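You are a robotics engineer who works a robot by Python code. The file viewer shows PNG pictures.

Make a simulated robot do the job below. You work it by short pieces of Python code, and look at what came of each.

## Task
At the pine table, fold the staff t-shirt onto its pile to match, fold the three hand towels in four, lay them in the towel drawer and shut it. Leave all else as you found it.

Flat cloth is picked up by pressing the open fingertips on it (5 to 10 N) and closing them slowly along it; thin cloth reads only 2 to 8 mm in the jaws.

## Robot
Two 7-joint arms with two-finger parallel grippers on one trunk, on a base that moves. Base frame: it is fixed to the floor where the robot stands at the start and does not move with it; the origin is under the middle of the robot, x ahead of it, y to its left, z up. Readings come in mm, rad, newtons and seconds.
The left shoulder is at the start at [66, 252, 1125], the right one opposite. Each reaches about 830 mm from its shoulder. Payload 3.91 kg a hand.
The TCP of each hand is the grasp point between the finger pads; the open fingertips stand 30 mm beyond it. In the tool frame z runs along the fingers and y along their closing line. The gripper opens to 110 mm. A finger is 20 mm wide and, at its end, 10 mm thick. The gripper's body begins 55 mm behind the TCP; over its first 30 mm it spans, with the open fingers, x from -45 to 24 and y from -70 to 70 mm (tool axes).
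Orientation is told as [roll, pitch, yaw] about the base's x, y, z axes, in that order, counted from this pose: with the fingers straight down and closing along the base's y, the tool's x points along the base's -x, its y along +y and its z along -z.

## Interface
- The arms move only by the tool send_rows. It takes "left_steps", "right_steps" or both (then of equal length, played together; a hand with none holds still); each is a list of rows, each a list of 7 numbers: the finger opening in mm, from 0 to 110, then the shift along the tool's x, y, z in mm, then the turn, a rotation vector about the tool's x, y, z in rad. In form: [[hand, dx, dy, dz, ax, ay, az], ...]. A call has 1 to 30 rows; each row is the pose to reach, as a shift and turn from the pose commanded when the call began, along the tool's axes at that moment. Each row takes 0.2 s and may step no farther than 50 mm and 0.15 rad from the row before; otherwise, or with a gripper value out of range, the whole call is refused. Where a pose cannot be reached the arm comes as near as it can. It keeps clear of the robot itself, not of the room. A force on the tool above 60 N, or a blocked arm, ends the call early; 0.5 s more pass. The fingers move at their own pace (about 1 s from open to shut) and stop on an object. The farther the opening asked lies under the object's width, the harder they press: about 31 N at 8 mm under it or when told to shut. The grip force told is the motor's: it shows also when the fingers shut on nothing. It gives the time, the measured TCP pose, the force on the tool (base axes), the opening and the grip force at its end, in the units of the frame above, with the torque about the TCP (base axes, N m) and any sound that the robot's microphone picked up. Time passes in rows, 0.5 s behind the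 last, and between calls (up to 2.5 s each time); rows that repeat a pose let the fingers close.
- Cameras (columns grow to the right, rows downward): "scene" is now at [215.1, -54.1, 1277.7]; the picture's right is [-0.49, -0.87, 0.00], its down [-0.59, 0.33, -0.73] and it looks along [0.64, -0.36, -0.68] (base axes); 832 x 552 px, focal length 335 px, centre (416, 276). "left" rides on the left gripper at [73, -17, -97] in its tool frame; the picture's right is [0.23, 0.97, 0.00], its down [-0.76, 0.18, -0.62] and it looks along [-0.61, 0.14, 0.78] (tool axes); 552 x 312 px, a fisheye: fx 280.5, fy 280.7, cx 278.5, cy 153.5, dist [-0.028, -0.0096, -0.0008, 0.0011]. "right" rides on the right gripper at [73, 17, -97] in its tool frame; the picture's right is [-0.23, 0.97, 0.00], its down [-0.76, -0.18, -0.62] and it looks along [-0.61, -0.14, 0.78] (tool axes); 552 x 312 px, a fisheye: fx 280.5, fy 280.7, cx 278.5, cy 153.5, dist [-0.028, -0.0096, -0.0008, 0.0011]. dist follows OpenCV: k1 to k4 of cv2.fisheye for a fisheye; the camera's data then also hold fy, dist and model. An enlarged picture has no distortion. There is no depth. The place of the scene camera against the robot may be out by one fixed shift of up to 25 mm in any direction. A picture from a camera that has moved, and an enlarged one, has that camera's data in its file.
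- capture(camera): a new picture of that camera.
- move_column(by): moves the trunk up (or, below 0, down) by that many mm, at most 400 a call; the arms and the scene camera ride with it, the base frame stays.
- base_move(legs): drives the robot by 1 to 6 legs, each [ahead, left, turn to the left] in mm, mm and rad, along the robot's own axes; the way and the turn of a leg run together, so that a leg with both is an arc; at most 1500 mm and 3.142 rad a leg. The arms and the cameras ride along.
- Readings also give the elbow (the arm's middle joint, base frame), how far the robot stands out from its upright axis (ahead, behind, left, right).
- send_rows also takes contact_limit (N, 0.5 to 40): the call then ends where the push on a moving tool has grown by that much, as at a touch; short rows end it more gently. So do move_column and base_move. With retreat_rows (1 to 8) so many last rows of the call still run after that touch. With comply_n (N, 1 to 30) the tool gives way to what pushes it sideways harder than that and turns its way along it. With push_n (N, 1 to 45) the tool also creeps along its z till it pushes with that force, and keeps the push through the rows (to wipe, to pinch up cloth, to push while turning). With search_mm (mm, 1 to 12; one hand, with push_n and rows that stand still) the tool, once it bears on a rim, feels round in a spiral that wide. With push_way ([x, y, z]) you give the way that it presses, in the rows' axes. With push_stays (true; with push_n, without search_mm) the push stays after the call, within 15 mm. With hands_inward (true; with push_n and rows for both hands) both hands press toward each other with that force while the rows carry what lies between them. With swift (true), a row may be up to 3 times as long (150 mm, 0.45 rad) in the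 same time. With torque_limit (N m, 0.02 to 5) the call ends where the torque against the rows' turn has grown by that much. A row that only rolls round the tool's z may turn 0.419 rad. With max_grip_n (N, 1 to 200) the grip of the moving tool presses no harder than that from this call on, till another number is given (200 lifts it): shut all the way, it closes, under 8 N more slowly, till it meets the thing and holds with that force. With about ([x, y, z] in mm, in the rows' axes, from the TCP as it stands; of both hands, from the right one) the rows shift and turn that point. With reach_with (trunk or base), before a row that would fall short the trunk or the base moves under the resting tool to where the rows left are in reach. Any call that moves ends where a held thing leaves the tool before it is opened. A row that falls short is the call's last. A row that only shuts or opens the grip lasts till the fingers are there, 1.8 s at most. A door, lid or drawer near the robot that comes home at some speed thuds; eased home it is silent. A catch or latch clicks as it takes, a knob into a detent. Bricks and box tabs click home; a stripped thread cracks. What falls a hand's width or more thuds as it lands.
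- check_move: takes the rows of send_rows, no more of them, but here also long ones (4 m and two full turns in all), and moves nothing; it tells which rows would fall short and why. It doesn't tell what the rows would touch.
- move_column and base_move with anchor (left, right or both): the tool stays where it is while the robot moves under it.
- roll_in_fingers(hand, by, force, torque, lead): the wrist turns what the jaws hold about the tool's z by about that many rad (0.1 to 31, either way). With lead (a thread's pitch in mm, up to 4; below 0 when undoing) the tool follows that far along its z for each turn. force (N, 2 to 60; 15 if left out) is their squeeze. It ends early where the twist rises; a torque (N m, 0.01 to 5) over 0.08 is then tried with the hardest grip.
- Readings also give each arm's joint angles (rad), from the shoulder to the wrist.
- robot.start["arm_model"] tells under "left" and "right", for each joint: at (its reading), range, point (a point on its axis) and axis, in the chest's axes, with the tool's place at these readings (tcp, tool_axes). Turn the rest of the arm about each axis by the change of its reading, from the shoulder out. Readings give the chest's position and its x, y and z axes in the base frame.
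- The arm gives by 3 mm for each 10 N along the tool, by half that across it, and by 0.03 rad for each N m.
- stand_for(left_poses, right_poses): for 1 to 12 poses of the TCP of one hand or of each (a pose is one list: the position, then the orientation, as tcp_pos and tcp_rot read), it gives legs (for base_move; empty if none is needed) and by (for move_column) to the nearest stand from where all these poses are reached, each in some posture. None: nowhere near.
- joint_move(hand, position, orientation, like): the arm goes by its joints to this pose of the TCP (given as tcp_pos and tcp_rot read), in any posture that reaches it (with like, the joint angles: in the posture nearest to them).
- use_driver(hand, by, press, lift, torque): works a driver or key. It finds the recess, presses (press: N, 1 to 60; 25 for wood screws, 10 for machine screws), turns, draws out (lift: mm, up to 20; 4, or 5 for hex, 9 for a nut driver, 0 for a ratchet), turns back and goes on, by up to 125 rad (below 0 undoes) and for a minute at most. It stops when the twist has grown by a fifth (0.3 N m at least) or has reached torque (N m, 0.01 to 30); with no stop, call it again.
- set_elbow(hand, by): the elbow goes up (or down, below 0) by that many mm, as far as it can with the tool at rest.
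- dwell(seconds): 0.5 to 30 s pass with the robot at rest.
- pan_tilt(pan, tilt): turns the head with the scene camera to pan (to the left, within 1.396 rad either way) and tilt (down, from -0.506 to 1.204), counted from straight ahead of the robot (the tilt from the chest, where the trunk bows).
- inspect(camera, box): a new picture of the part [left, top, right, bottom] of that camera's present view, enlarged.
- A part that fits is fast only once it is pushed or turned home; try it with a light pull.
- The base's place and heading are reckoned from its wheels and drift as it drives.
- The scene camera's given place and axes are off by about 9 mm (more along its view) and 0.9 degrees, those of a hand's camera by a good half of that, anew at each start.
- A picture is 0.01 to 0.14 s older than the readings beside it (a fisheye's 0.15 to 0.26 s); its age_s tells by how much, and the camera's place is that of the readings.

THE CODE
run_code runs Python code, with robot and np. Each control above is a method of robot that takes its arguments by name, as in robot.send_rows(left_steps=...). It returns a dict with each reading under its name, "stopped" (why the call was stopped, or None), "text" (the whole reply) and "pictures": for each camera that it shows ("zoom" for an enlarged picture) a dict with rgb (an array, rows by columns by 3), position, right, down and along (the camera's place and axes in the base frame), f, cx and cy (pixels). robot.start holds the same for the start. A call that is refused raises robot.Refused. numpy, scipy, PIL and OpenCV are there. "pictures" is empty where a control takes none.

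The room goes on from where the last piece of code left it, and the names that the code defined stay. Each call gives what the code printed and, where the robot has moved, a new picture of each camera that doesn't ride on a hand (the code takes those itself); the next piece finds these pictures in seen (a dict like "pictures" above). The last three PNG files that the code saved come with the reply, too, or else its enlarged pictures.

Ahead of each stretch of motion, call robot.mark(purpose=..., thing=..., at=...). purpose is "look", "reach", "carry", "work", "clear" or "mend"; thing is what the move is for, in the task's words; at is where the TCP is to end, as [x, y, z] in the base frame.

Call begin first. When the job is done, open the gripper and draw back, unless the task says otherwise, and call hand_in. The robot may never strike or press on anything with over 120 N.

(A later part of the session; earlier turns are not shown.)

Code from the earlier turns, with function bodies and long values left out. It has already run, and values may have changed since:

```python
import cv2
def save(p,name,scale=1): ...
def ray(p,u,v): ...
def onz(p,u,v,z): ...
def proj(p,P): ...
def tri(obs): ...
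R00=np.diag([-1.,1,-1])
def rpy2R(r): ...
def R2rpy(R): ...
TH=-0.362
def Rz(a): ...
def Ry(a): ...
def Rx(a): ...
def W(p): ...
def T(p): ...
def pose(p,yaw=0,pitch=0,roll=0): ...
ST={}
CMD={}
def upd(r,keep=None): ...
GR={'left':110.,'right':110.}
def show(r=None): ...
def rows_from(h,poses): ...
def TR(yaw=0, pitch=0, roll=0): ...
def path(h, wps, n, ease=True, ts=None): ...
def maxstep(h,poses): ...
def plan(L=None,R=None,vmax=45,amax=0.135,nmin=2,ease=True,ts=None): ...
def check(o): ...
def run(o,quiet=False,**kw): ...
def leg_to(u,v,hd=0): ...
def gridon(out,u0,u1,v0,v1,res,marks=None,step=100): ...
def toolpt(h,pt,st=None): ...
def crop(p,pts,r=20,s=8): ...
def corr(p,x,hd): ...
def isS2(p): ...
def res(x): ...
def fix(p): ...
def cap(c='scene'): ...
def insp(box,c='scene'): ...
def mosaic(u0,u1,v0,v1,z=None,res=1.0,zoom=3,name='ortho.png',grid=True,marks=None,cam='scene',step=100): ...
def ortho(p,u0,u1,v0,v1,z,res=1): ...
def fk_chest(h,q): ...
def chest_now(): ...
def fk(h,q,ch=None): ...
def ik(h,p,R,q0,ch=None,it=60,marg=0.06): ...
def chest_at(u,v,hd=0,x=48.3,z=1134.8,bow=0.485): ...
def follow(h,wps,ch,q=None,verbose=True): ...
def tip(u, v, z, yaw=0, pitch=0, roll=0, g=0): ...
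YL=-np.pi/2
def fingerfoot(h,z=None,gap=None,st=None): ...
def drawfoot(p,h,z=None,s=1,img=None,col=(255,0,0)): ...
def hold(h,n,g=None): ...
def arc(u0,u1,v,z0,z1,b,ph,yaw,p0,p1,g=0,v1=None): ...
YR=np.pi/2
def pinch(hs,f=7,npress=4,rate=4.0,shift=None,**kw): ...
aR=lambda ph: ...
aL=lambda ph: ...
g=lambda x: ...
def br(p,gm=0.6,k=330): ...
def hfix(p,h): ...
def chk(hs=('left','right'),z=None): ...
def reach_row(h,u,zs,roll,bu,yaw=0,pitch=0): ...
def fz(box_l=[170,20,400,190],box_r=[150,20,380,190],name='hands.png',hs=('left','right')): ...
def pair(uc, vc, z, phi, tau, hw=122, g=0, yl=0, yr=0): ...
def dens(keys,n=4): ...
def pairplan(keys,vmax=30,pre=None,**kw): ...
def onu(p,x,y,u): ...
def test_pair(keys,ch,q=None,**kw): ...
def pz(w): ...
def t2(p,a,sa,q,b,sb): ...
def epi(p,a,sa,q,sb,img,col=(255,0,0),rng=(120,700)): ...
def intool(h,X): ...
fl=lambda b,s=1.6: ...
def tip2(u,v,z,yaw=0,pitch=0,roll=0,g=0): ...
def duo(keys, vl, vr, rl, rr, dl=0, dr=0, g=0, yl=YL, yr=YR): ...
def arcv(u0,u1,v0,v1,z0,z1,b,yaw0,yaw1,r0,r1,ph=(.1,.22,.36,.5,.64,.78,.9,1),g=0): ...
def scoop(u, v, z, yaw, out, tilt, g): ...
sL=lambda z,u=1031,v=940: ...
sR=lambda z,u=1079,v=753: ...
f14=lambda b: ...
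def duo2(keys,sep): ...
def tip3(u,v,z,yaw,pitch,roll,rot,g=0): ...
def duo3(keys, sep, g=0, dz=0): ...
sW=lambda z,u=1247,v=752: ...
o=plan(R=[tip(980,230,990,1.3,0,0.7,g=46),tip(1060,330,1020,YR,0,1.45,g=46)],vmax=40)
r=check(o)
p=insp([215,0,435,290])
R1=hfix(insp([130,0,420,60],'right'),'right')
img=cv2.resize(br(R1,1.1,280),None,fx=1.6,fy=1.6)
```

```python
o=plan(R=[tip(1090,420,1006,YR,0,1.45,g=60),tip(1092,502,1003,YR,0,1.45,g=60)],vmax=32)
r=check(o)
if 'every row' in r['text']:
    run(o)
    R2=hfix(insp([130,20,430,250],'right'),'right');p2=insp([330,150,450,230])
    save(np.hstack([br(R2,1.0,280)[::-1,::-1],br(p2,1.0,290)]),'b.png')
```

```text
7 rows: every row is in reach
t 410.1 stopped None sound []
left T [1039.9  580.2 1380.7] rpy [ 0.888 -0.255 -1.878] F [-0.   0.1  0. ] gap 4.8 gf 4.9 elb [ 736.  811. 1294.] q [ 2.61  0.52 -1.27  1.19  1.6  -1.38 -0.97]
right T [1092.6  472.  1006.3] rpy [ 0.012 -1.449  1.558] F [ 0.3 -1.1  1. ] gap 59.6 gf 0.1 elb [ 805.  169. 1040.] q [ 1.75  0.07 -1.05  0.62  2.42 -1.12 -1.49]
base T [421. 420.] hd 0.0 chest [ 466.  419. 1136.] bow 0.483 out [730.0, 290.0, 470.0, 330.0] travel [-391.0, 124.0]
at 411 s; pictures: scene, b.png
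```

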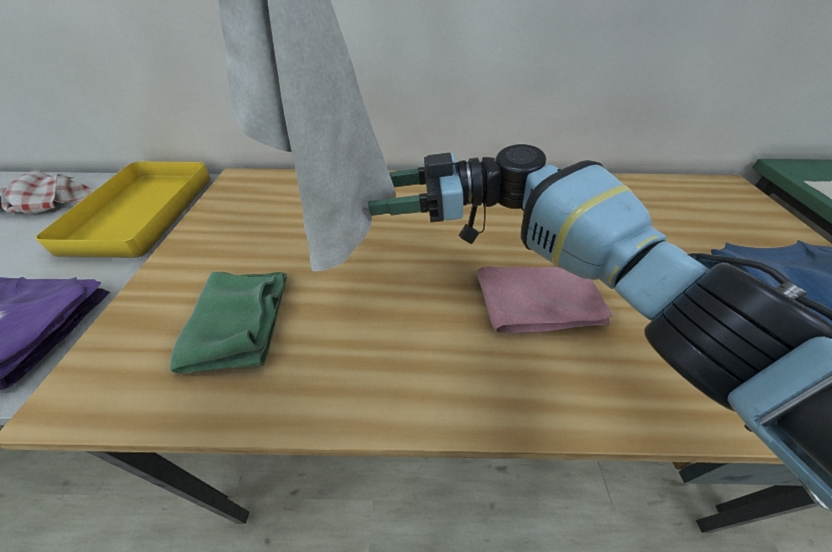

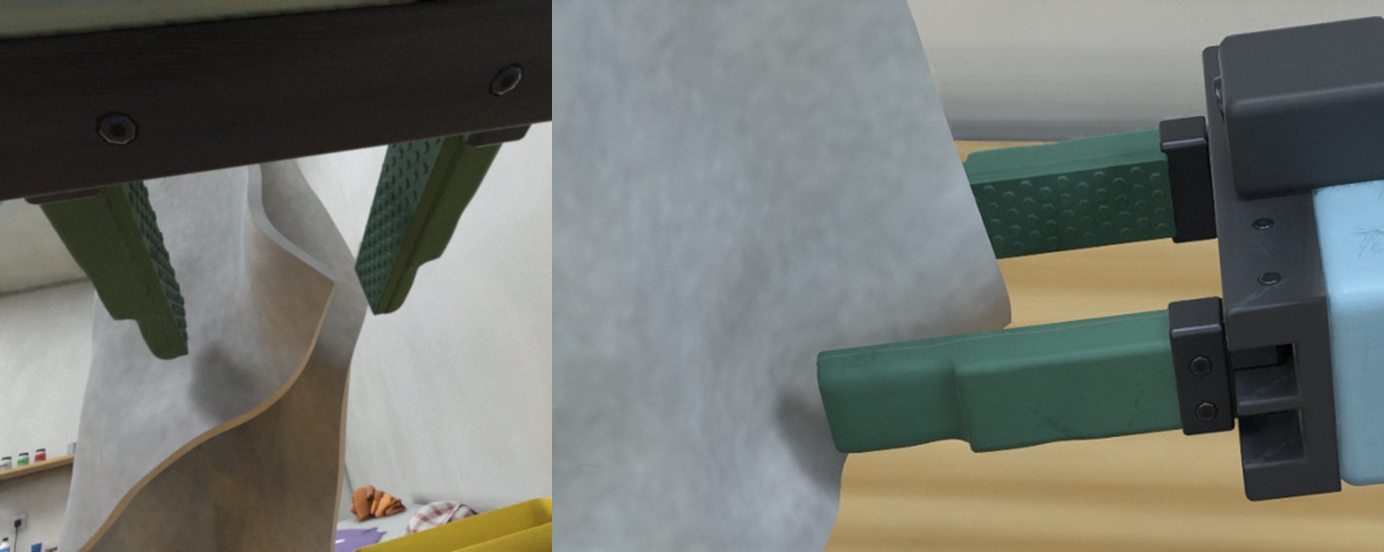

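```python
w=tip(1091,502,1002,YR,0,1.45,g=60)
run({'right':[(w[0],w[1],g) for g in(46,32,18,0,0)]},max_grip_n=30)
if ST['right_finger_gap']>1.5:
    o=plan(L=[tip2(1030,600,1290,YL,-0.65,-0.42),tip2(990,625,1170,YL,-0.4,-0.45)],R=[tip2(1050,385,1075,YR,-0.15,0.85),tip2(990,275,1175,YR,-0.4,0.2)],vmax=34)
    r=check(o)
    if 'every row' in r['text']:
        robot.mark(purpose='work',thing='white hand towel',at=list(o['right'][-1][0]))
        r=run(o)
        if not r['stopped']:
            o=plan(L=[tip2(990,655,1170,YL,-0.4,-0.45)],R=[tip2(990,245,1175,YR,-0.4,0.2)],vmax=5,ease=False)
            run(o,contact_limit=1.6)
            for h in('left','right'):print(T(toolpt(h,[0,0,30])).round())
```

```text
t 412.5 stopped None sound []
left T [1039.8  580.2 1380.8] rpy [ 0.888 -0.255 -1.878] F [-0.   0.3 -0.2] gap 4.8 gf 5.6 elb [ 736.  811. 1294.] q [ 2.61  0.52 -1.27  1.19  1.6  -1.38 -0.97]
right T [1091.   472.1 1005.4] rpy [ 0.017 -1.449  1.554] F [ 0.5 -1.1  0.9] gap 3.2 gf 30.4 elb [ 805.  167. 1038.] q [ 1.74  0.08 -1.05  0.64  2.42 -1.11 -1.48]
base T [421. 420.] hd 0.0 chest [ 466.  419. 1136.] bow 0.483 out [730.0, 290.0, 470.0, 330.0] travel [-391.0, 124.0]
13 rows: every row is in reach
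t 416.2 stopped None sound []
left T [ 980.   638.8 1194. ] rpy [ 0.438 -0.41  -1.755] F [-0.2  0.3  0.4] gap 4.8 gf 5.4 elb [ 713.  903. 1203.] q [ 2.34  0.85 -1.29  1.61  1.83 -1.46 -0.81]
right T [ 978.8  269.6 1201.1] rpy [-0.409 -0.178  1.65 ] F [-0.9  0.1 -0.5] gap 3.2 gf 31.0 elb [ 7.33e+02 -1.00e+00  1.27e+03] q [ 2.58  0.62 -1.56  1.58  1.78 -1.49 -0.61]
base T [421. 420.] hd 0.0 chest [ 466.  419. 1136.] bow 0.484 out [600.0, 290.0, 560.0, 490.0] travel [-391.0, 124.0]
t 418.1 stopped stopped in row 6 (left hand): the force on the tool changed by as much as was asked; the commanded pose now lies on the row's line, as far along as the tool got sound []
left T [ 979.8  654.1 1194.2] rpy [ 0.438 -0.41  -1.755] F [-0.2 -0.4  0.4] gap 4.4 gf 4.9 elb [ 707.  908. 1200.] q [ 2.34  0.88 -1.28  1.6   1.84 -1.48 -0.85]
right T [ 979.1  253.7 1201.7] rpy [-0.409 -0.18   1.65 ] F [-1.3  0.5  0.1] gap 3.2 gf 31.0 elb [ 728.  -12. 1266.] q [ 2.57  0.65 -1.55  1.58  1.78 -1.5  -0.64]
base T [421. 420.] hd 0.0 chest [ 466.  419. 1136.] bow 0.483 out [600.0, 300.0, 560.0, 500.0] travel [-390.0, 124.0]
[ 990.  641. 1169.]
[ 991.  260. 1175.]
at 418 s; pictures: scene
```

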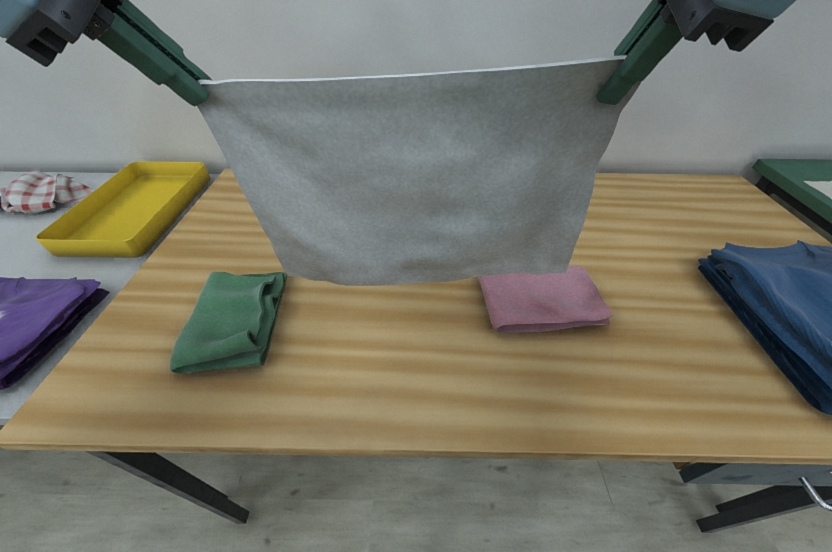

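```python
p=cap('scene'); save(p['rgb'],'s.png',1.5)
print({k:(v if not hasattr(v,'shape') else v.round(1)) for k,v in ST.items() if k not in('text','pictures')} if isinstance(ST,dict) else ST)
print(CMD,GR)
```

```text
{'stopped': "stopped in row 6 (left hand): the force on the tool changed by as much as was asked; the commanded pose now lies on the row's line, as far along as the tool got", 'time': 418.1, 'left_tcp_pos': [1147.9, 264.7, 1194.2], 'left_tcp_rot': [0.438, -0.41, -2.117], 'left_contact_force': [-0.3, -0.3, 0.4], 'left_wrist_torque': [-0.01, -0.01, 0.02], 'left_finger_gap': 4.4, 'left_finger_force': 4.9, 'left_joint angles': [2.335, 0.878, -1.276, 1.6, 1.836, -1.478, -0.846], 'left_elbow': [982.9, 599.0, 1199.9], 'right_tcp_pos': [1005.5, -109.5, 1201.7], 'right_tcp_rot': [-0.409, -0.18, 1.288], 'right_contact_force': [-1.0, 0.9, 0.1], 'right_wrist_torque': [-0.01, -0.06, -0.04], 'right_finger_gap': 3.2, 'right_finger_force': 31.0, 'right_joint angles': [2.569, 0.654, -1.553, 1.585, 1.78, -1.497, -0.639], 'right_elbow': [677.0, -269.0, 1265.9], 'trunk travel left (down, up)': [-390.0, 124.0], 'robot x, y, heading': [542.6, 243.8, -0.362], 'stands out': [600.0, 300.0, 560.0, 500.0], 'chest position': [584.1, 227.0, 1135.7], 'chest axes': [[0.8276, -0.3148, -0.4647], [0.3555, 0.9347, 0.0], [0.4344, -0.1652, 0.8854]], 'head pan, tilt': [0.0, 0.799], 'arm_model': {'left': {'at': [1.95843, 0.08029, -1.44967, 1.43222, 1.45334, -1.67691, 1.3439], 'range': [[-1.15192, 2.96706], [-0.40143, 2.56563], [-2.56563, 2.56563], [0.03491, 2.51327], [-2.86234, 2.86234], [-2.00713, 2.00713], [-3.00197, 3.00197]], 'point': [[20.0, 182.0, 0.0], [20.0, 252.0, 0.0], [112.1, 260.0, 37.6], [328.0, 249.0, 129.7], [370.5, 160.2, 159.2], [402.9, -42.2, 199.5], [428.7, -41.7, 150.9]],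 'axis': [[0.0, -1.0, 0.0], [-0.378, 0.0, 0.9258], [-0.9228, -0.0801, -0.3768], [0.3842, -0.1205, -0.9153], [-0.1552, 0.9689, -0.1927], [-0.8588, -0.2287, -0.4584], [-0.469, -0.0088, 0.8832]], 'slides': [False, False, False, False, False, False, False], 'tcp': [492.1, -40.5, 31.7], 'tool_axes': [[-0.8832, -0.0038, -0.4691], [-0.0075, 1.0, 0.006], [0.469, 0.0088, -0.8832]]}, 'right': {'at': [-0.19862, 1.31022, 0.3283, 2.50141, 1.15663, -1.51704, 0.81559], 'range': [[-1.15192, 2.96706], [-0.40143, 2.56563], [-2.56563, 2.56563], [0.03491, 2.51327], [-2.86234, 2.86234], [-2.00713, 2.00713], [-3.00197, 3.00197]], 'point': [[20.0, -182.0, 0.0], [20.0, -252.0, 0.0], [14.9, -348.5, -25.2], [32.8, -576.1, -80.5], [117.8, -524.1, -55.3], [249.7, -372.6, 1.8], [275.3, -372.4, -46.9]], 'axis': [[0.0, -1.0, 0.0], [-0.9803, 0.0, 0.1974], [-0.0509, -0.9662, -0.2526], [-0.1356, -0.2439, 0.9603], [0.6318, 0.7253, 0.2734], [0.6441, -0.6875, 0.3353], [0.4645, 0.0033, -0.8856]], 'slides': [False, False, False, False, False, False, False], 'tcp': [338.0, -371.9, -166.5], 'tool_axes': [[-0.8856, 0.0028, -0.4645], [0.001, 1.0, 0.0042], [0.4645, 0.0033, -0.8856]]}}, "left joints allow a turn about the tool's z of": [2.094, -3.84], "right joints allow a turn about the tool's z of": [3.665, -2.269], 'stopped in row 7 (right hand)': "the force on the tool changed by as much as was asked; the commanded pose now lies on the row's line, as far along as the tool got", 'left_mean force': [0.09, 0.32, -0.16], 'right_mean force': [0.08, -1.17, 0.79], 'stopped in row 4 (right hand)': "the force on the tool changed by as much as was asked; the commanded pose now lies on the row's line, as far along as the tool got", 'stopped in row 10 (left hand)': "the force on the tool changed by as much as was asked; the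 commanded pose now lies on the row's line, as far along as the tool got", 'stopped in row 7 (left hand)': "the force on the tool changed by as much as was asked; the commanded pose now lies on the row's line, as far along as the tool got", 'stopped in row 6 (left hand)': "the force on the tool changed by as much as was asked; the commanded pose now lies on the row's line, as far along as the tool got"}
{'left': (array([1147.9,  264.7, 1194.2]), array([[ 0.47639567,  0.86165775,  0.1749088 ],
       [ 0.78368219, -0.32594833, -0.52877208],
       [-0.39860933,  0.38897764, -0.83054621]])), 'right': (array([1005.5, -109.5, 1201.7]), array([[-0.2745337 , -0.8612067 ,  0.42773153],
       [-0.94476434,  0.32439686,  0.04676555],
       [-0.17902957, -0.39126677, -0.90269526]]))} {'left': np.float64(0.0), 'right': np.float64(0.0)}
at 420 s; pictures: s.png
```

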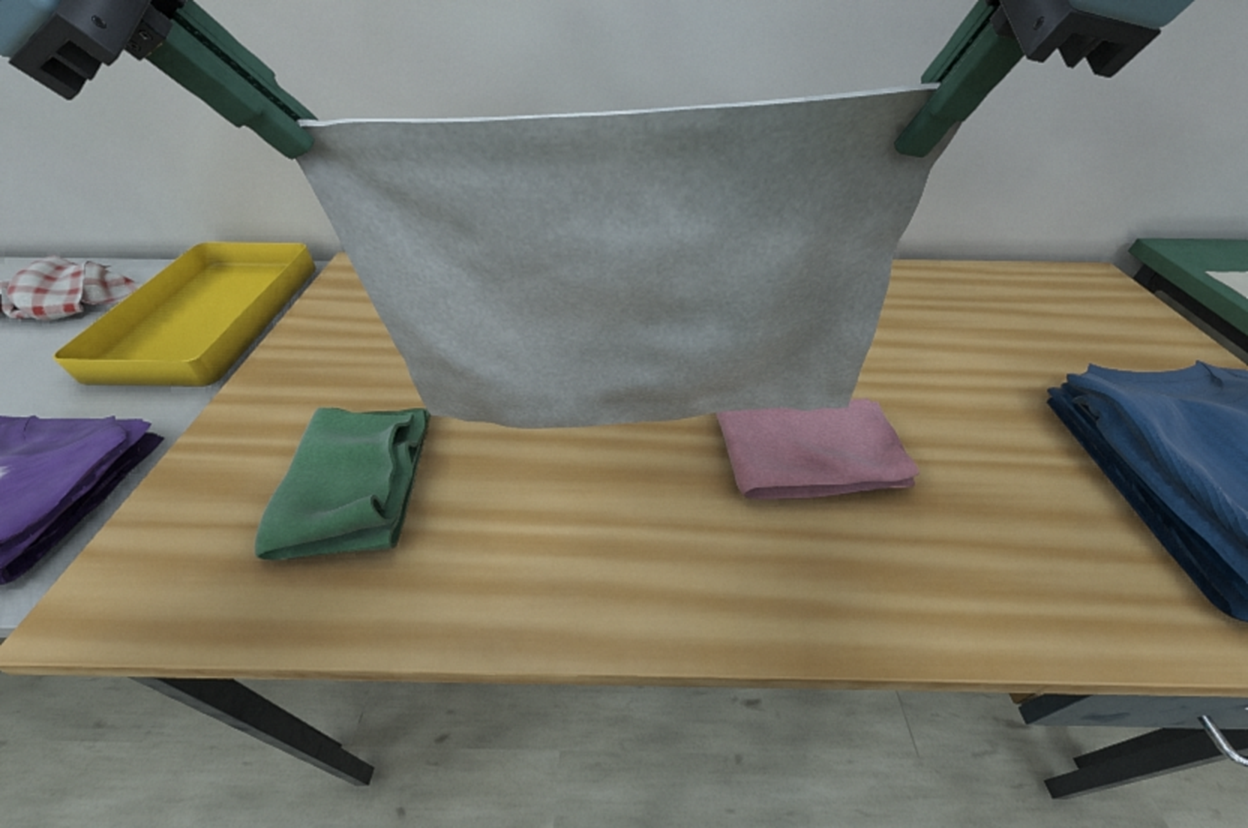

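```python
mosaic(760,1250,0,950,z=803,res=1.0)
```

```text
at 420 s; pictures: ortho.png
```

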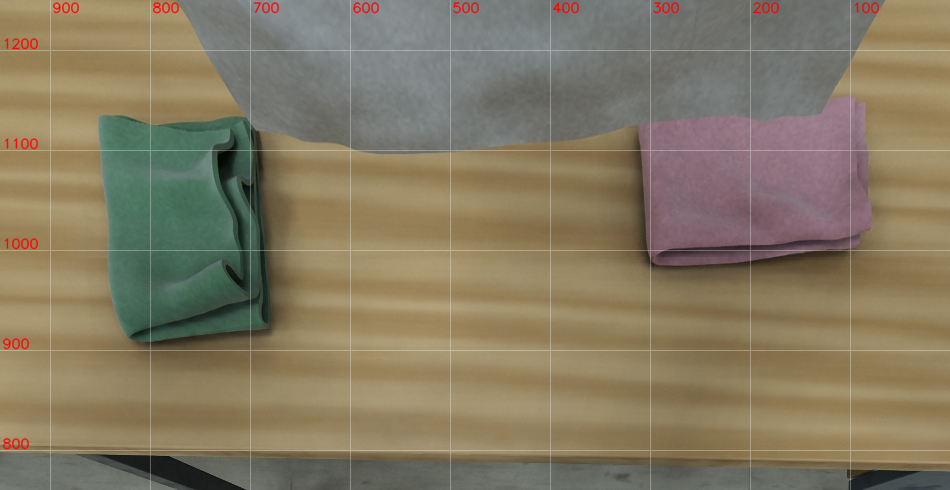

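```python
L=[tip2(965,615,1105,YL,-0.4,-0.42),tip2(940,602,1052,YL,-0.4,-0.4),tip2(862,600,965,YL,-0.33,-0.38),tip2(778,600,885,YL,-0.2,-0.35)]
R=[tip2(965,234,1095,YR,-0.4,0.2),tip2(940,221,1038,YR,-0.4,0.22),tip2(862,219,951,YR,-0.33,0.24),tip2(768,219,878,YR,-0.2,0.25)]
o=plan(L=L,R=R,vmax=24,ts=np.array([85,150,270,390.]))
r=check(o);print(len(o['left']),r['text'][:600] if r else r)
```

```text
21 rows: right hand would fall short: row 20, 21 (row 20: joint 4 at its end (1 is at the shoulder); short by 9.0 mm and 0.0 rad; the last pose is in reach with the trunk moved by 50.0 mm; with reach_with the robot looks for a place from which the rows are in reach)
21 right hand would fall short: row 20, 21 (row 20: joint 4 at its end (1 is at the shoulder); short by 9.0 mm and 0.0 rad; the last pose is in reach with the trunk moved by 50.0 mm; with reach_with the robot looks for a place from which the rows are in reach)
at 420 s; pictures: scene
```

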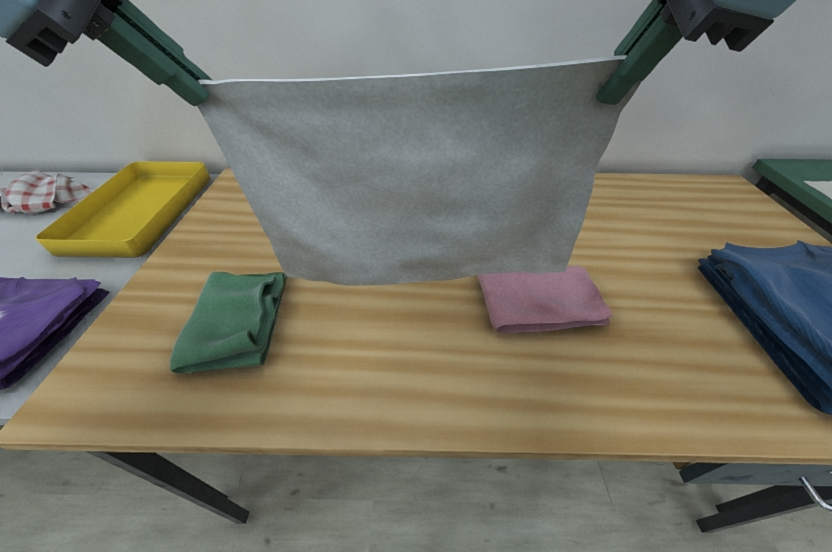

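```python
L=[tip2(965,615,1105,YL,-0.4,-0.42),tip2(940,602,1052,YL,-0.38,-0.4),tip2(862,600,962,YL,-0.25,-0.38),tip2(780,600,878,YL,-0.08,-0.35)]
R=[tip2(965,234,1095,YR,-0.4,0.2),tip2(940,221,1038,YR,-0.38,0.22),tip2(862,219,948,YR,-0.25,0.26),tip2(774,219,868,YR,-0.08,0.3)]
o=plan(L=L,R=R,vmax=24,ts=np.array([85,150,270,390.]))
r=check(o)
if 'every row' in r['text']:
    robot.mark(purpose='work',thing='white hand towel',at=[float(x) for x in L[-1][0]])
    run(o)
    mosaic(740,1200,50,900,z=805,res=0.8)
    save(cap()['rgb'],'s.png',1.5)
```

```text
21 rows: every row is in reach
t 424.2 stopped None sound []
left T [778.  609.8 906. ] rpy [ 0.082 -0.352 -1.601] F [ 0.1 -0.5  0.6] gap 4.4 gf 5.3 elb [ 648.  961. 1101.] q [ 1.89  1.14 -1.56  2.42  1.46 -1.17 -0.31]
right T [771.2 211.6 897.3] rpy [-0.078 -0.3    1.591] F [-0.9  0.5  0.1] gap 3.2 gf 30.4 elb [ 642. -127. 1128.] q [ 2.11  1.16 -1.83  2.44  1.44 -1.11 -0.3 ]
base T [421. 420.] hd 0.0 chest [ 466.  419. 1136.] bow 0.482 out [410.0, 290.0, 600.0, 610.0] travel [-390.0, 124.0]
at 424 s; pictures: scene, ortho.png, s.png
```

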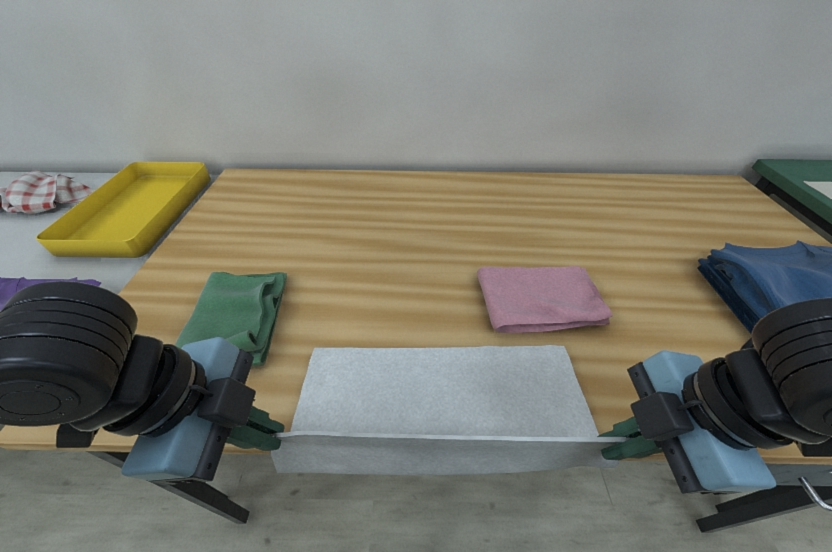

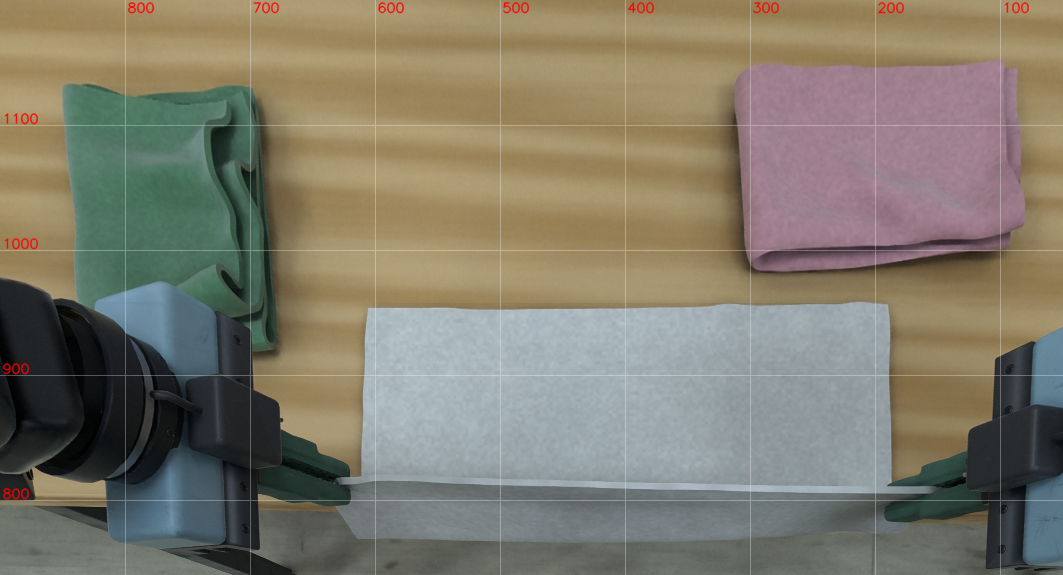

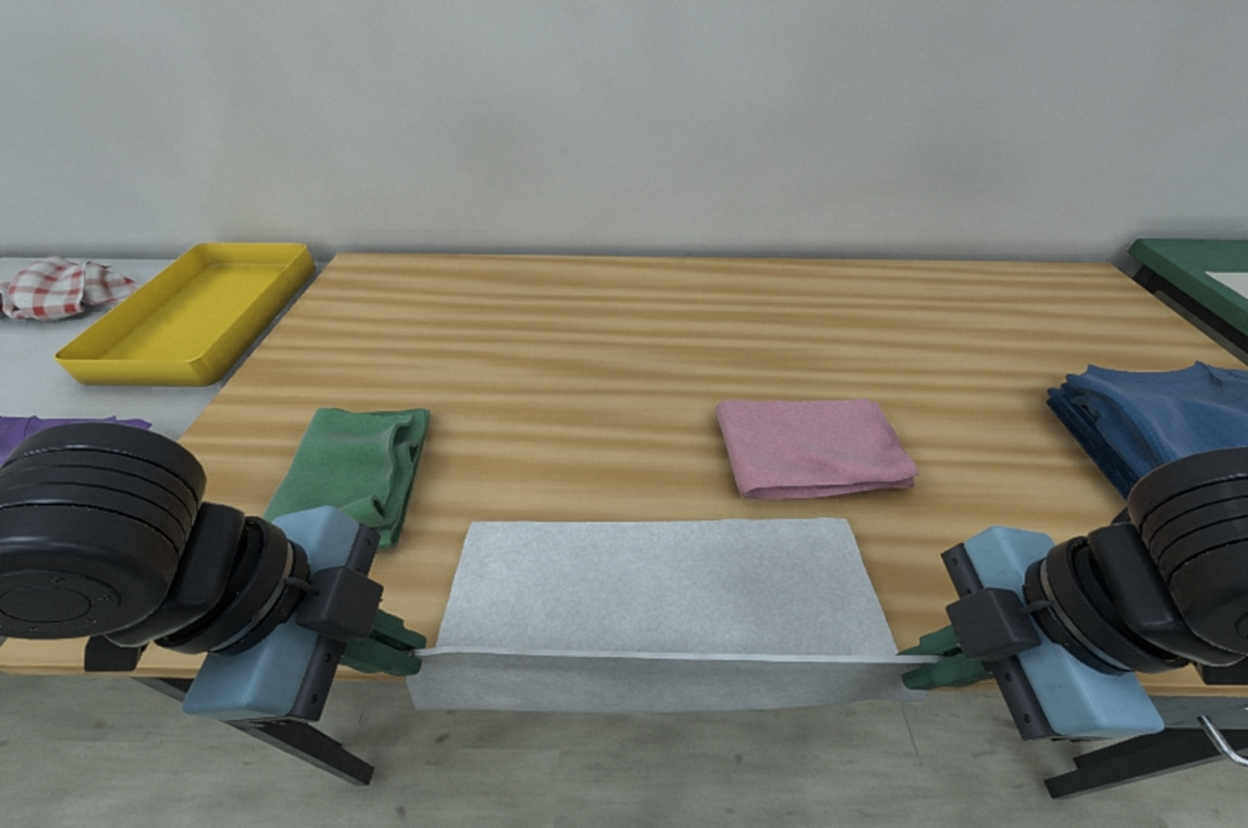

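```python
fz()
p=insp([240,400,360,490]);q=insp([560,400,680,490])
save(np.hstack([br(p,0.8,280),br(q,0.8,280)]),'z.png')
for h in ('left','right'):
    print(h,T(toolpt(h,[0,0,30])).round(), 'x axis',(Rz(-TH)@CMD[h][1][:,0]).round(2))
```

```text
left [780. 599. 878.] x axis [ 0.03  0.94 -0.34]
right [773. 221. 869.] x axis [ 0.02 -0.96 -0.29]
at 424 s; pictures: hands.png, z.png
```

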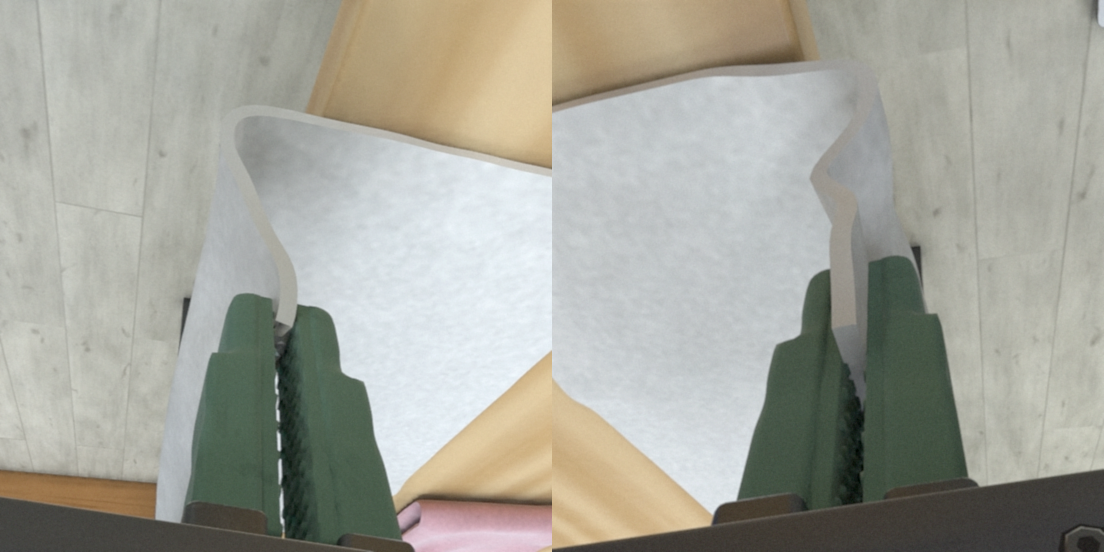

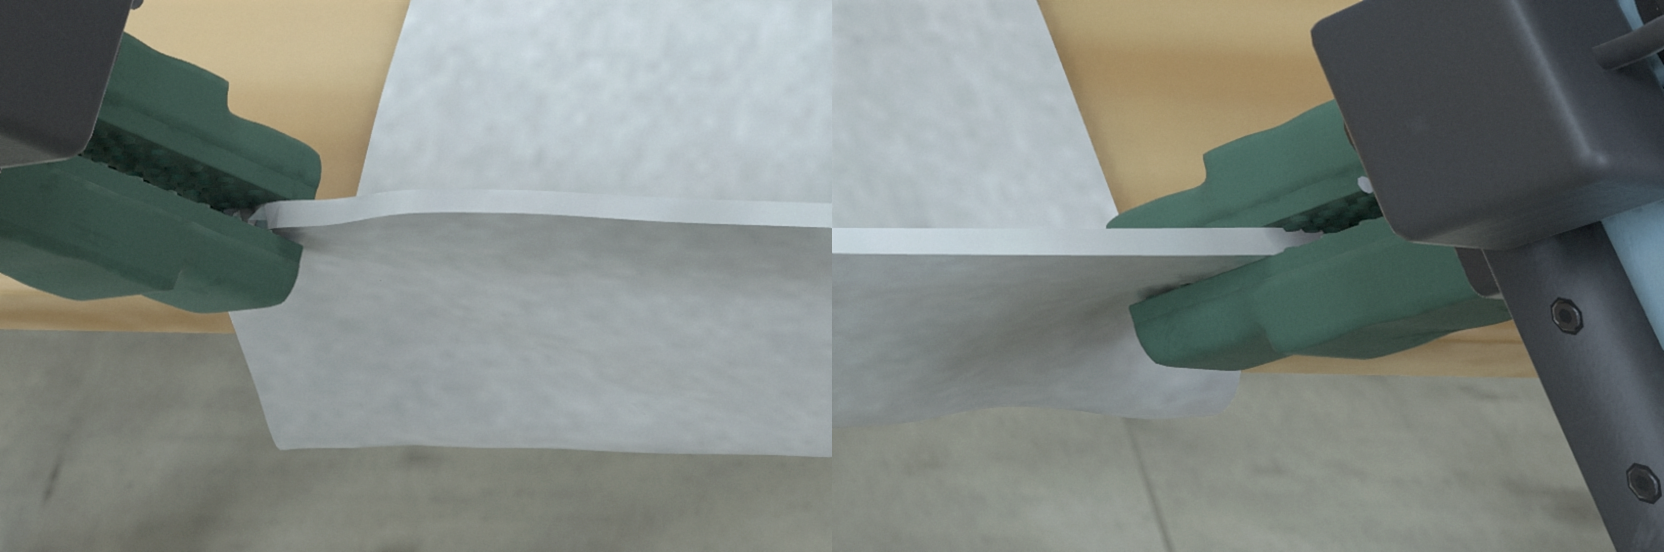

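```python
L=[tip2(840,598,888,YL,0.1,-0.33),tip2(895,597,866,YL,0.32,-0.3),tip2(924,597,840,YL,0.45,-0.3),tip2(936,597,821,YL,0.5,-0.3)]
R=[tip2(832,218,878,YR,0.1,0.28),tip2(885,217,858,YR,0.32,0.25),tip2(912,217,836,YR,0.45,0.22),tip2(923,217,821,YR,0.5,0.22)]
o=plan(L=L,R=R,vmax=18,ts=np.array([60,120,165,195.]))
r=check(o)
if 'every row' in r['text']:
    robot.mark(purpose='work',thing='white hand towel',at=[float(x) for x in L[-1][0]])
    run(o)
    mosaic(740,1200,50,900,z=808,res=0.8)
    fz()
```

```text
16 rows: every row is in reach
t 428.0 stopped None sound []
left T [949.8 605.3 846.5] rpy [-0.515 -0.267 -1.425] F [-0.3 -0.1  0.7] gap 4.4 gf 4.8 elb [ 776.  819. 1062.] q [ 1.84  0.55 -1.57  1.18  1.98 -1.61 -0.89]
right T [935.6 211.4 846.8] rpy [ 0.508 -0.197  1.465] F [-0.2  0.3 -0.2] gap 3.2 gf 31.3 elb [ 775.    8. 1095.] q [ 1.97  0.58 -1.8   1.25  2.07 -1.55 -0.92]
base T [421. 420.] hd 0.0 chest [ 466.  419. 1136.] bow 0.483 out [680.0, 300.0, 470.0, 480.0] travel [-390.0, 124.0]
at 428 s; pictures: scene, ortho.png, hands.png
```

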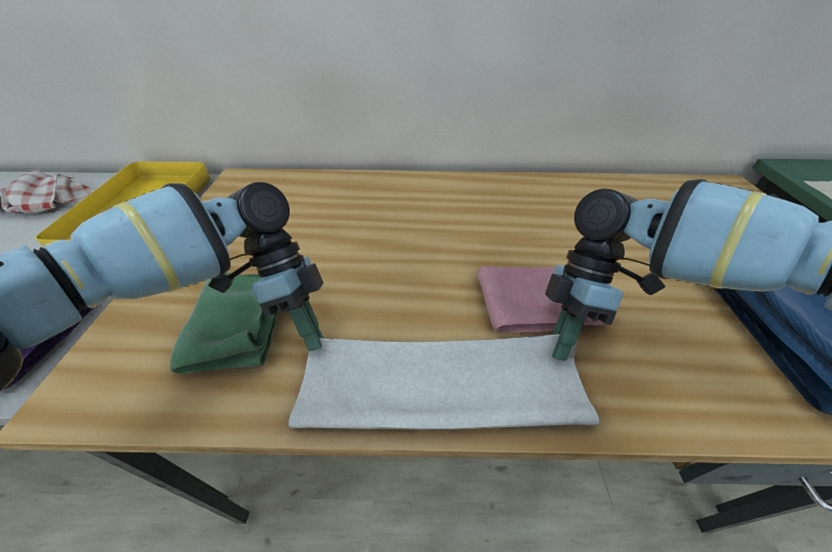

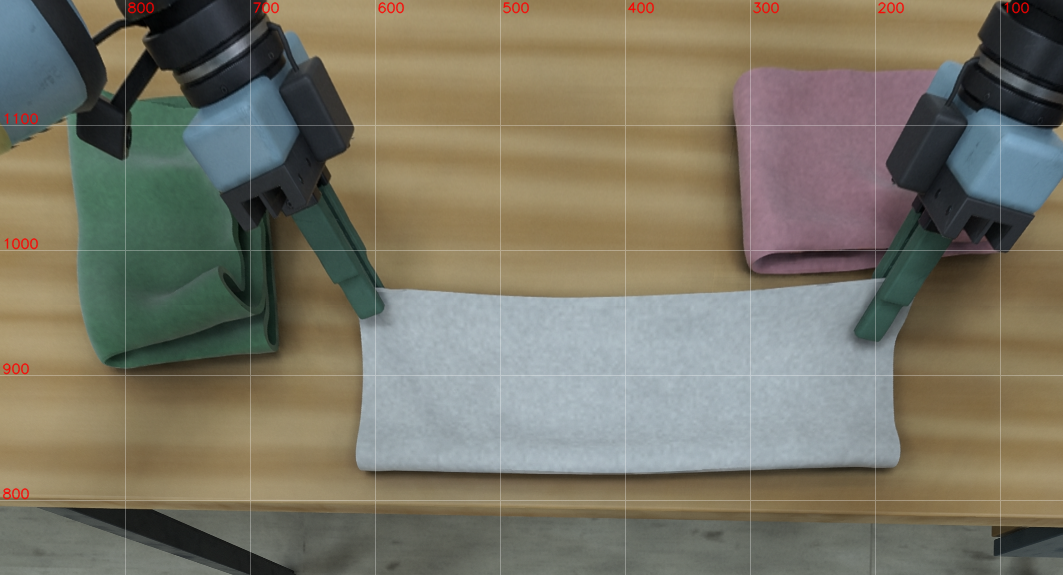

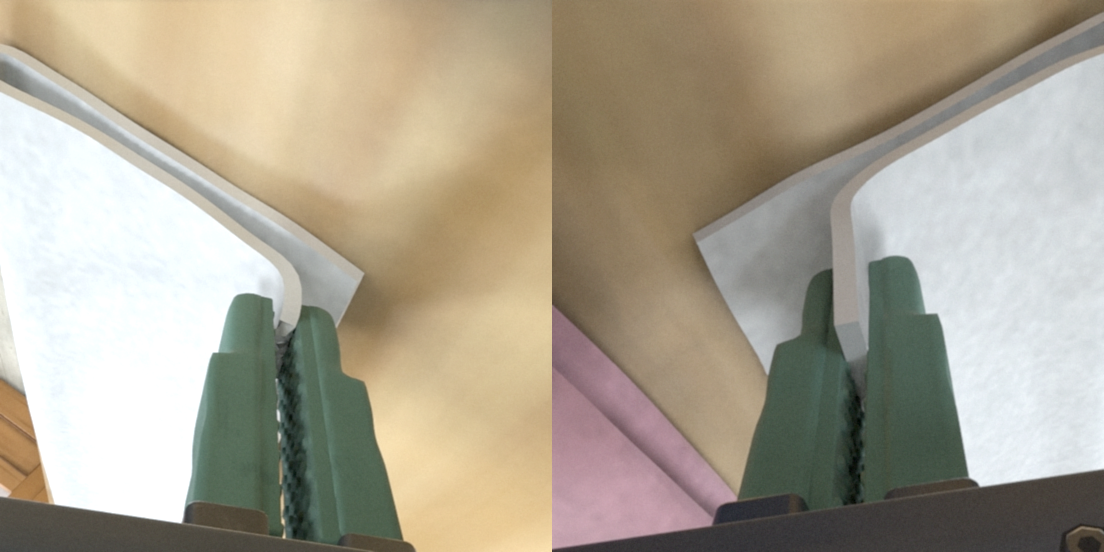

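```python
L=[tip2(937,597,822,YL,0.5,-0.3,20),tip2(939,604,824,YL,0.5,-0.3,24),tip2(944,626,840,YL,0.45,-0.3,24),tip2(942,640,880,YL+0.2,0.35,-0.25,28)]
R=[tip2(924,217,822,YR,0.5,0.22,20),tip2(927,205,826,YR,0.5,0.22,24),tip2(934,172,850,YR,0.45,0.22,24),tip2(930,150,890,YR-0.2,0.35,0.2,28)]
o=plan(L=L,R=R,vmax=22,ts=np.array([3,5,7.5,10.]),ease=False,nmin=10)
r=check(o)
if 'every row' in r['text']:
    robot.mark(purpose='clear',thing='white hand towel',at=[float(x) for x in L[-1][0]])
    run(o)
    mosaic(740,1200,50,900,z=810,res=0.8)
```

```text
10 rows: every row is in reach
t 430.7 stopped None sound []
left T [951.4 646.6 907.4] rpy [-0.398 -0.162 -1.293] F [-0.5  0.2  0.5] gap 27.6 gf 0.1 elb [ 757.  863. 1103.] q [ 1.96  0.7  -1.57  1.37  1.93 -1.61 -0.65]
right T [938.8 144.5 917.6] rpy [ 0.388 -0.117  1.313] F [-0.2 -0.4 -0.1] gap 27.2 gf 0.1 elb [ 740.  -47. 1140.] q [ 2.13  0.78 -1.8   1.42  2.02 -1.58 -0.74]
base T [421. 420.] hd 0.0 chest [ 466.  419. 1136.] bow 0.483 out [660.0, 290.0, 510.0, 540.0] travel [-390.0, 124.0]
at 431 s; pictures: scene, ortho.png
```

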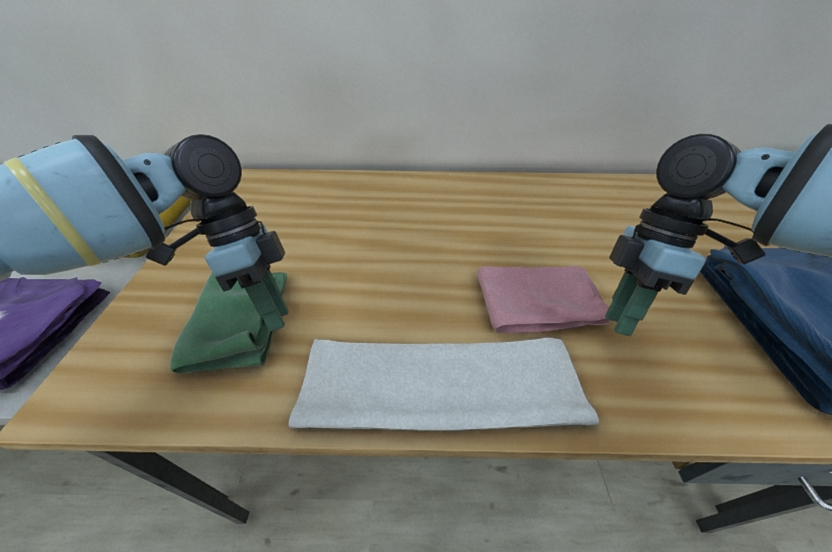

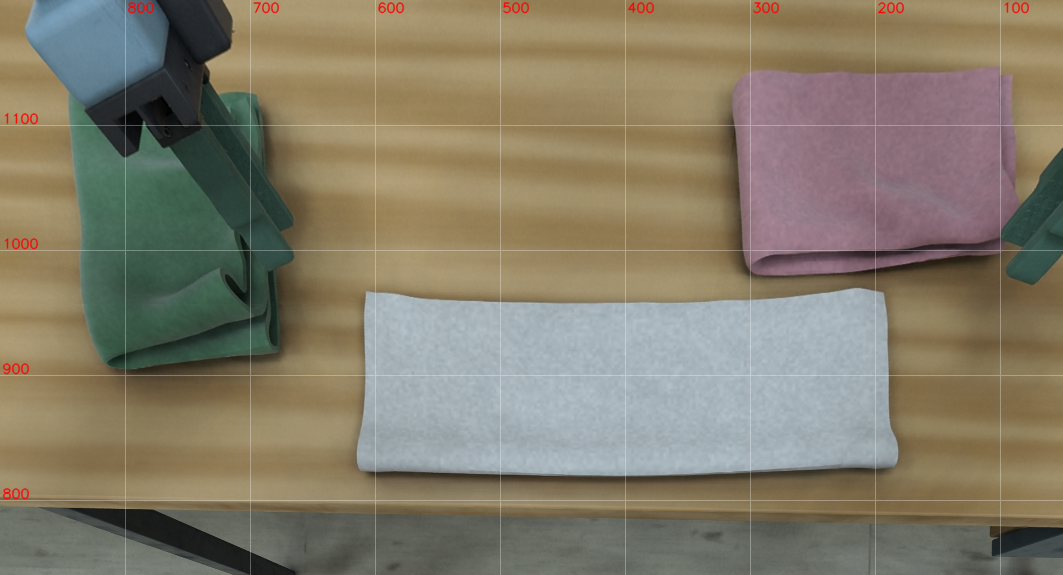

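```python
robot.mark(purpose='reach',thing='white hand towel',at=[float(x) for x in tip(887,588,805,0,0,-0.15)[0]])
r=robot.base_move(legs=[leg_to(421,220)],anchor='left');upd(r);show(r)
mosaic(740,1200,50,900,z=808,res=0.8)
```

```text
t 435.5 stopped None sound []
left T [952.  644.7 907.7] rpy [-0.403 -0.162 -1.296] F [-0.4  0.1  0.5] gap 27.6 gf 0.0 elb [ 710.  715. 1111.] q [ 1.99  0.92 -1.62  1.08  1.9  -1.77 -1.14]
right T [936.6 -57.2 917.4] rpy [ 0.389 -0.117  1.313] F [-0.2 -0.2 -0.1] gap 27.2 gf 0.1 elb [ 737. -248. 1139.] q [ 2.13  0.78 -1.8   1.42  2.02 -1.58 -0.74]
base T [416. 216.] hd -0.005 chest [ 464.  218. 1135.] bow 0.484 out [650.0, 300.0, 560.0, 540.0] travel [-390.0, 124.0]
at 436 s; pictures: scene, ortho.png
```

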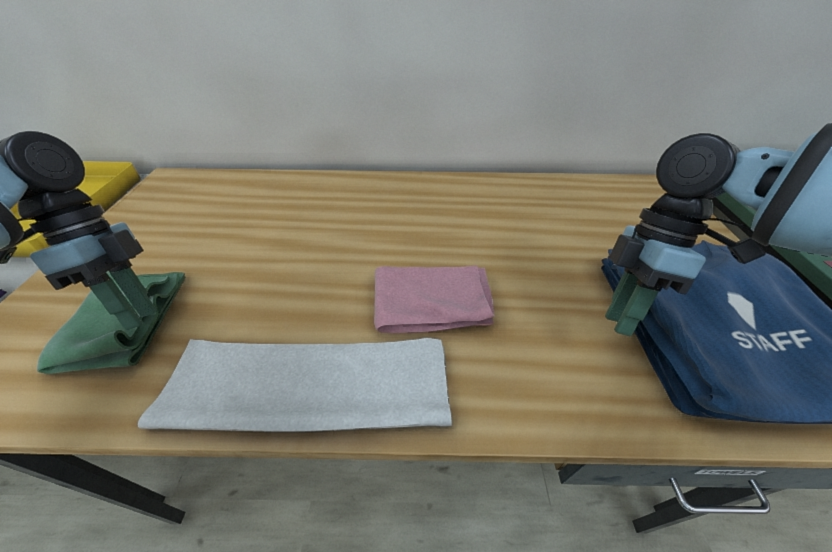

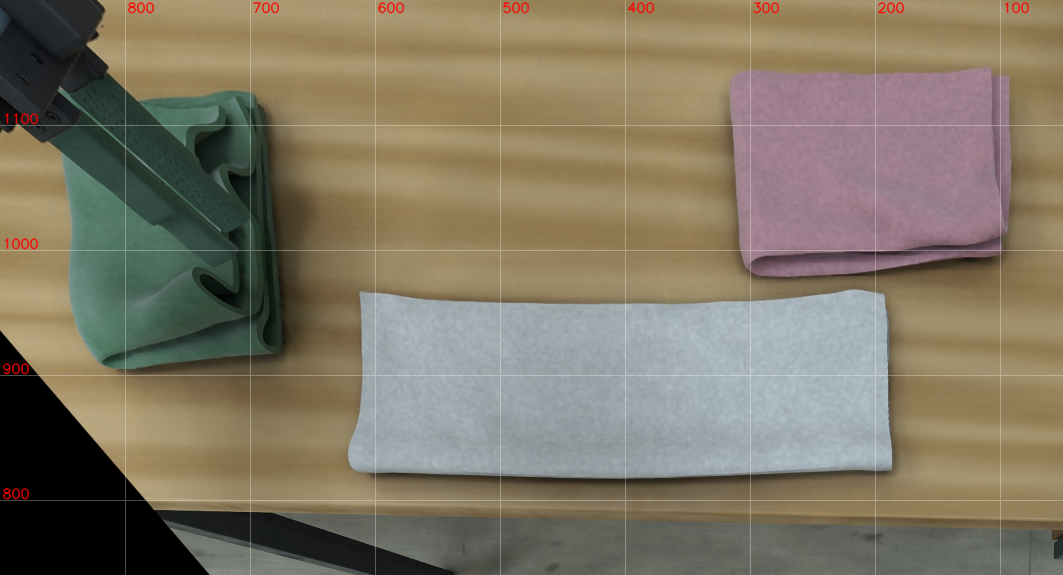

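```python
pd0=insp([540,430,832,552]);save(br(pd0,0.8,280),'z.png',1.3)
print(T(pd0['position']).round())
def tcp2(u,v,z,yaw=0,pitch=0,roll=0,g=0):
    R=Rz(TH)@Ry(pitch)@Rx(roll)@Rz(yaw)@R00;return (W([u,v,z]),R,g)
for pit,rol in[(-0.6,0),(-0.6,-0.3),(-0.9,-0.3)]:
    R=[tcp2(760,-170,920,YR,-0.1,0,40),tcp2(660,-265,780,YR,pit,rol,40),tcp2(715,-265,695,YR,pit,rol,40),tcp2(560,-265,695,YR,pit,rol,40),tcp2(400,-265,695,YR,pit,rol,40)]
    o=plan(R=R,vmax=48,amax=0.15,ease=False);print(pit,rol);check(o)
```

```text
[ 645.  241. 1283.]
-0.6 0
23 rows: right hand would fall short: row 8 (row 8: joint 4 at its end (1 is at the shoulder); short by 8.0 mm and 0.017 rad; another posture of the arm reaches the last pose; with reach_with the robot looks for a place from which the rows are in reach)
-0.6 -0.3
23 rows: right hand would fall short: row 8, 9, 10, 11, 12 (row 8: joint 4 at its end (1 is at the shoulder); short by 30.0 mm and 0.087 rad; another posture of the arm reaches the last pose; with reach_with the robot looks for a place from which the rows are in reach)
-0.9 -0.3
25 rows: right hand would fall short: row 8, 9, 10, 11, 12, 13, 14, 15, 16 (row 8: joint 4 at its end (1 is at the shoulder); short by 22.0 mm and 0.087 rad; another posture of the arm reaches the last pose; with reach_with the robot looks for a place from which the rows are in reach)
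at 436 s; pictures: scene, z.png
```

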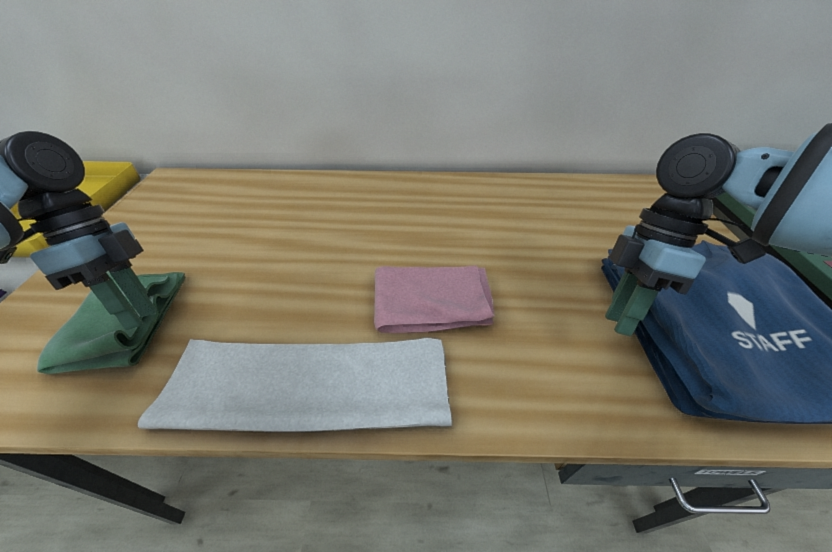

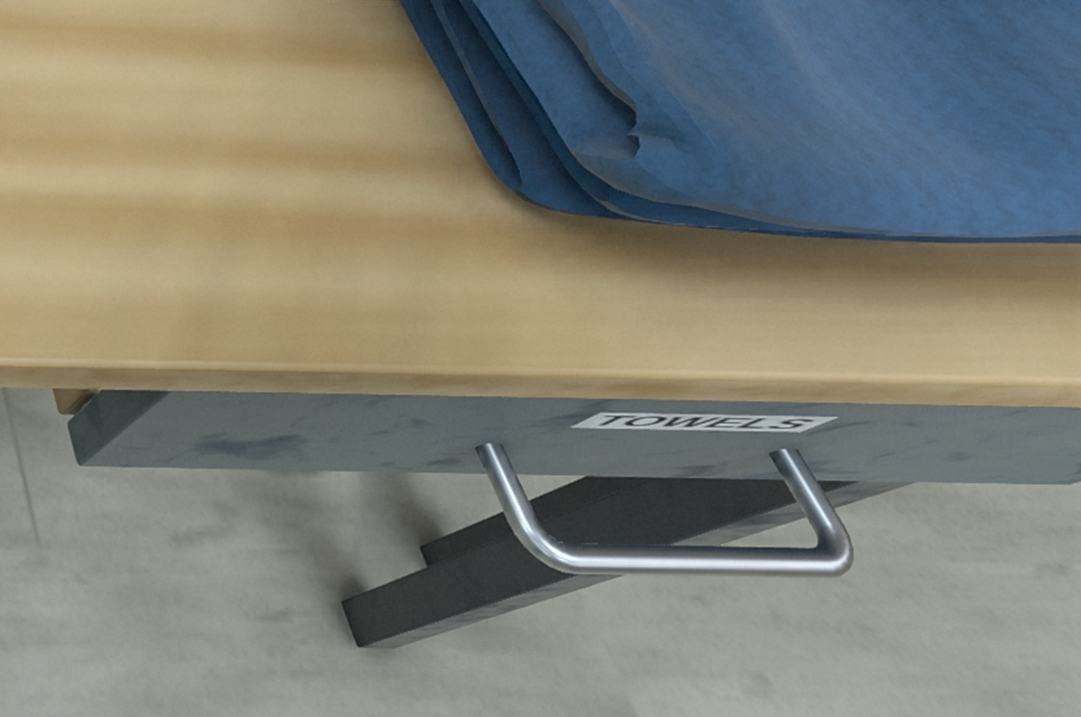

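```python
L=[tip(905,610,868,-0.5,0.12,-0.2,40),tip(884,589,835,0,0,-0.15,46),tip(884,589,817,0,0,-0.15,46)]
R=[tcp2(850,-130,945,YR,0.2,0.15,36),tcp2(750,-250,925,YR,0.0,0.1,40),tcp2(680,-290,870,YR,-0.2,0.1,40)]
o=plan(L=L,R=R,vmax=40,ts=np.array([5,8.5,11.]))
r=check(o)
if 'every row' in r['text']:
    robot.mark(purpose='reach',thing='white hand towel',at=[float(x) for x in tip(884,589,805,0,0,-0.15)[0]])
    run(o);chk(('left',),807)
    save(br(cap('right'),0.8,280),'r.png',2)
```

```text
18 rows: every row is in reach
t 439.6 stopped None sound []
left T [884.3 593.5 846.7] rpy [-0.148  0.004  0.001] F [-0.3  0.1  0.7] gap 46.4 gf 0.0 elb [ 625.  772. 1106.] q [ 1.95  1.22 -1.71  1.83  1.6  -1.26  0.59]
right T [ 680.  -289.5  869.9] rpy [-0.2   -0.096  1.593] F [-0.7 -0.1  0.2] gap 39.2 gf 0.1 elb [ 337. -334. 1095.] q [ 2.2   2.11 -1.91  2.26  1.44 -1.25 -1.42]
base T [416. 216.] hd -0.004 chest [ 464.  218. 1135.] bow 0.484 out [520.0, 300.0, 620.0, 620.0] travel [-390.0, 124.0]
at 440 s; pictures: scene, chk.png, r.png
```

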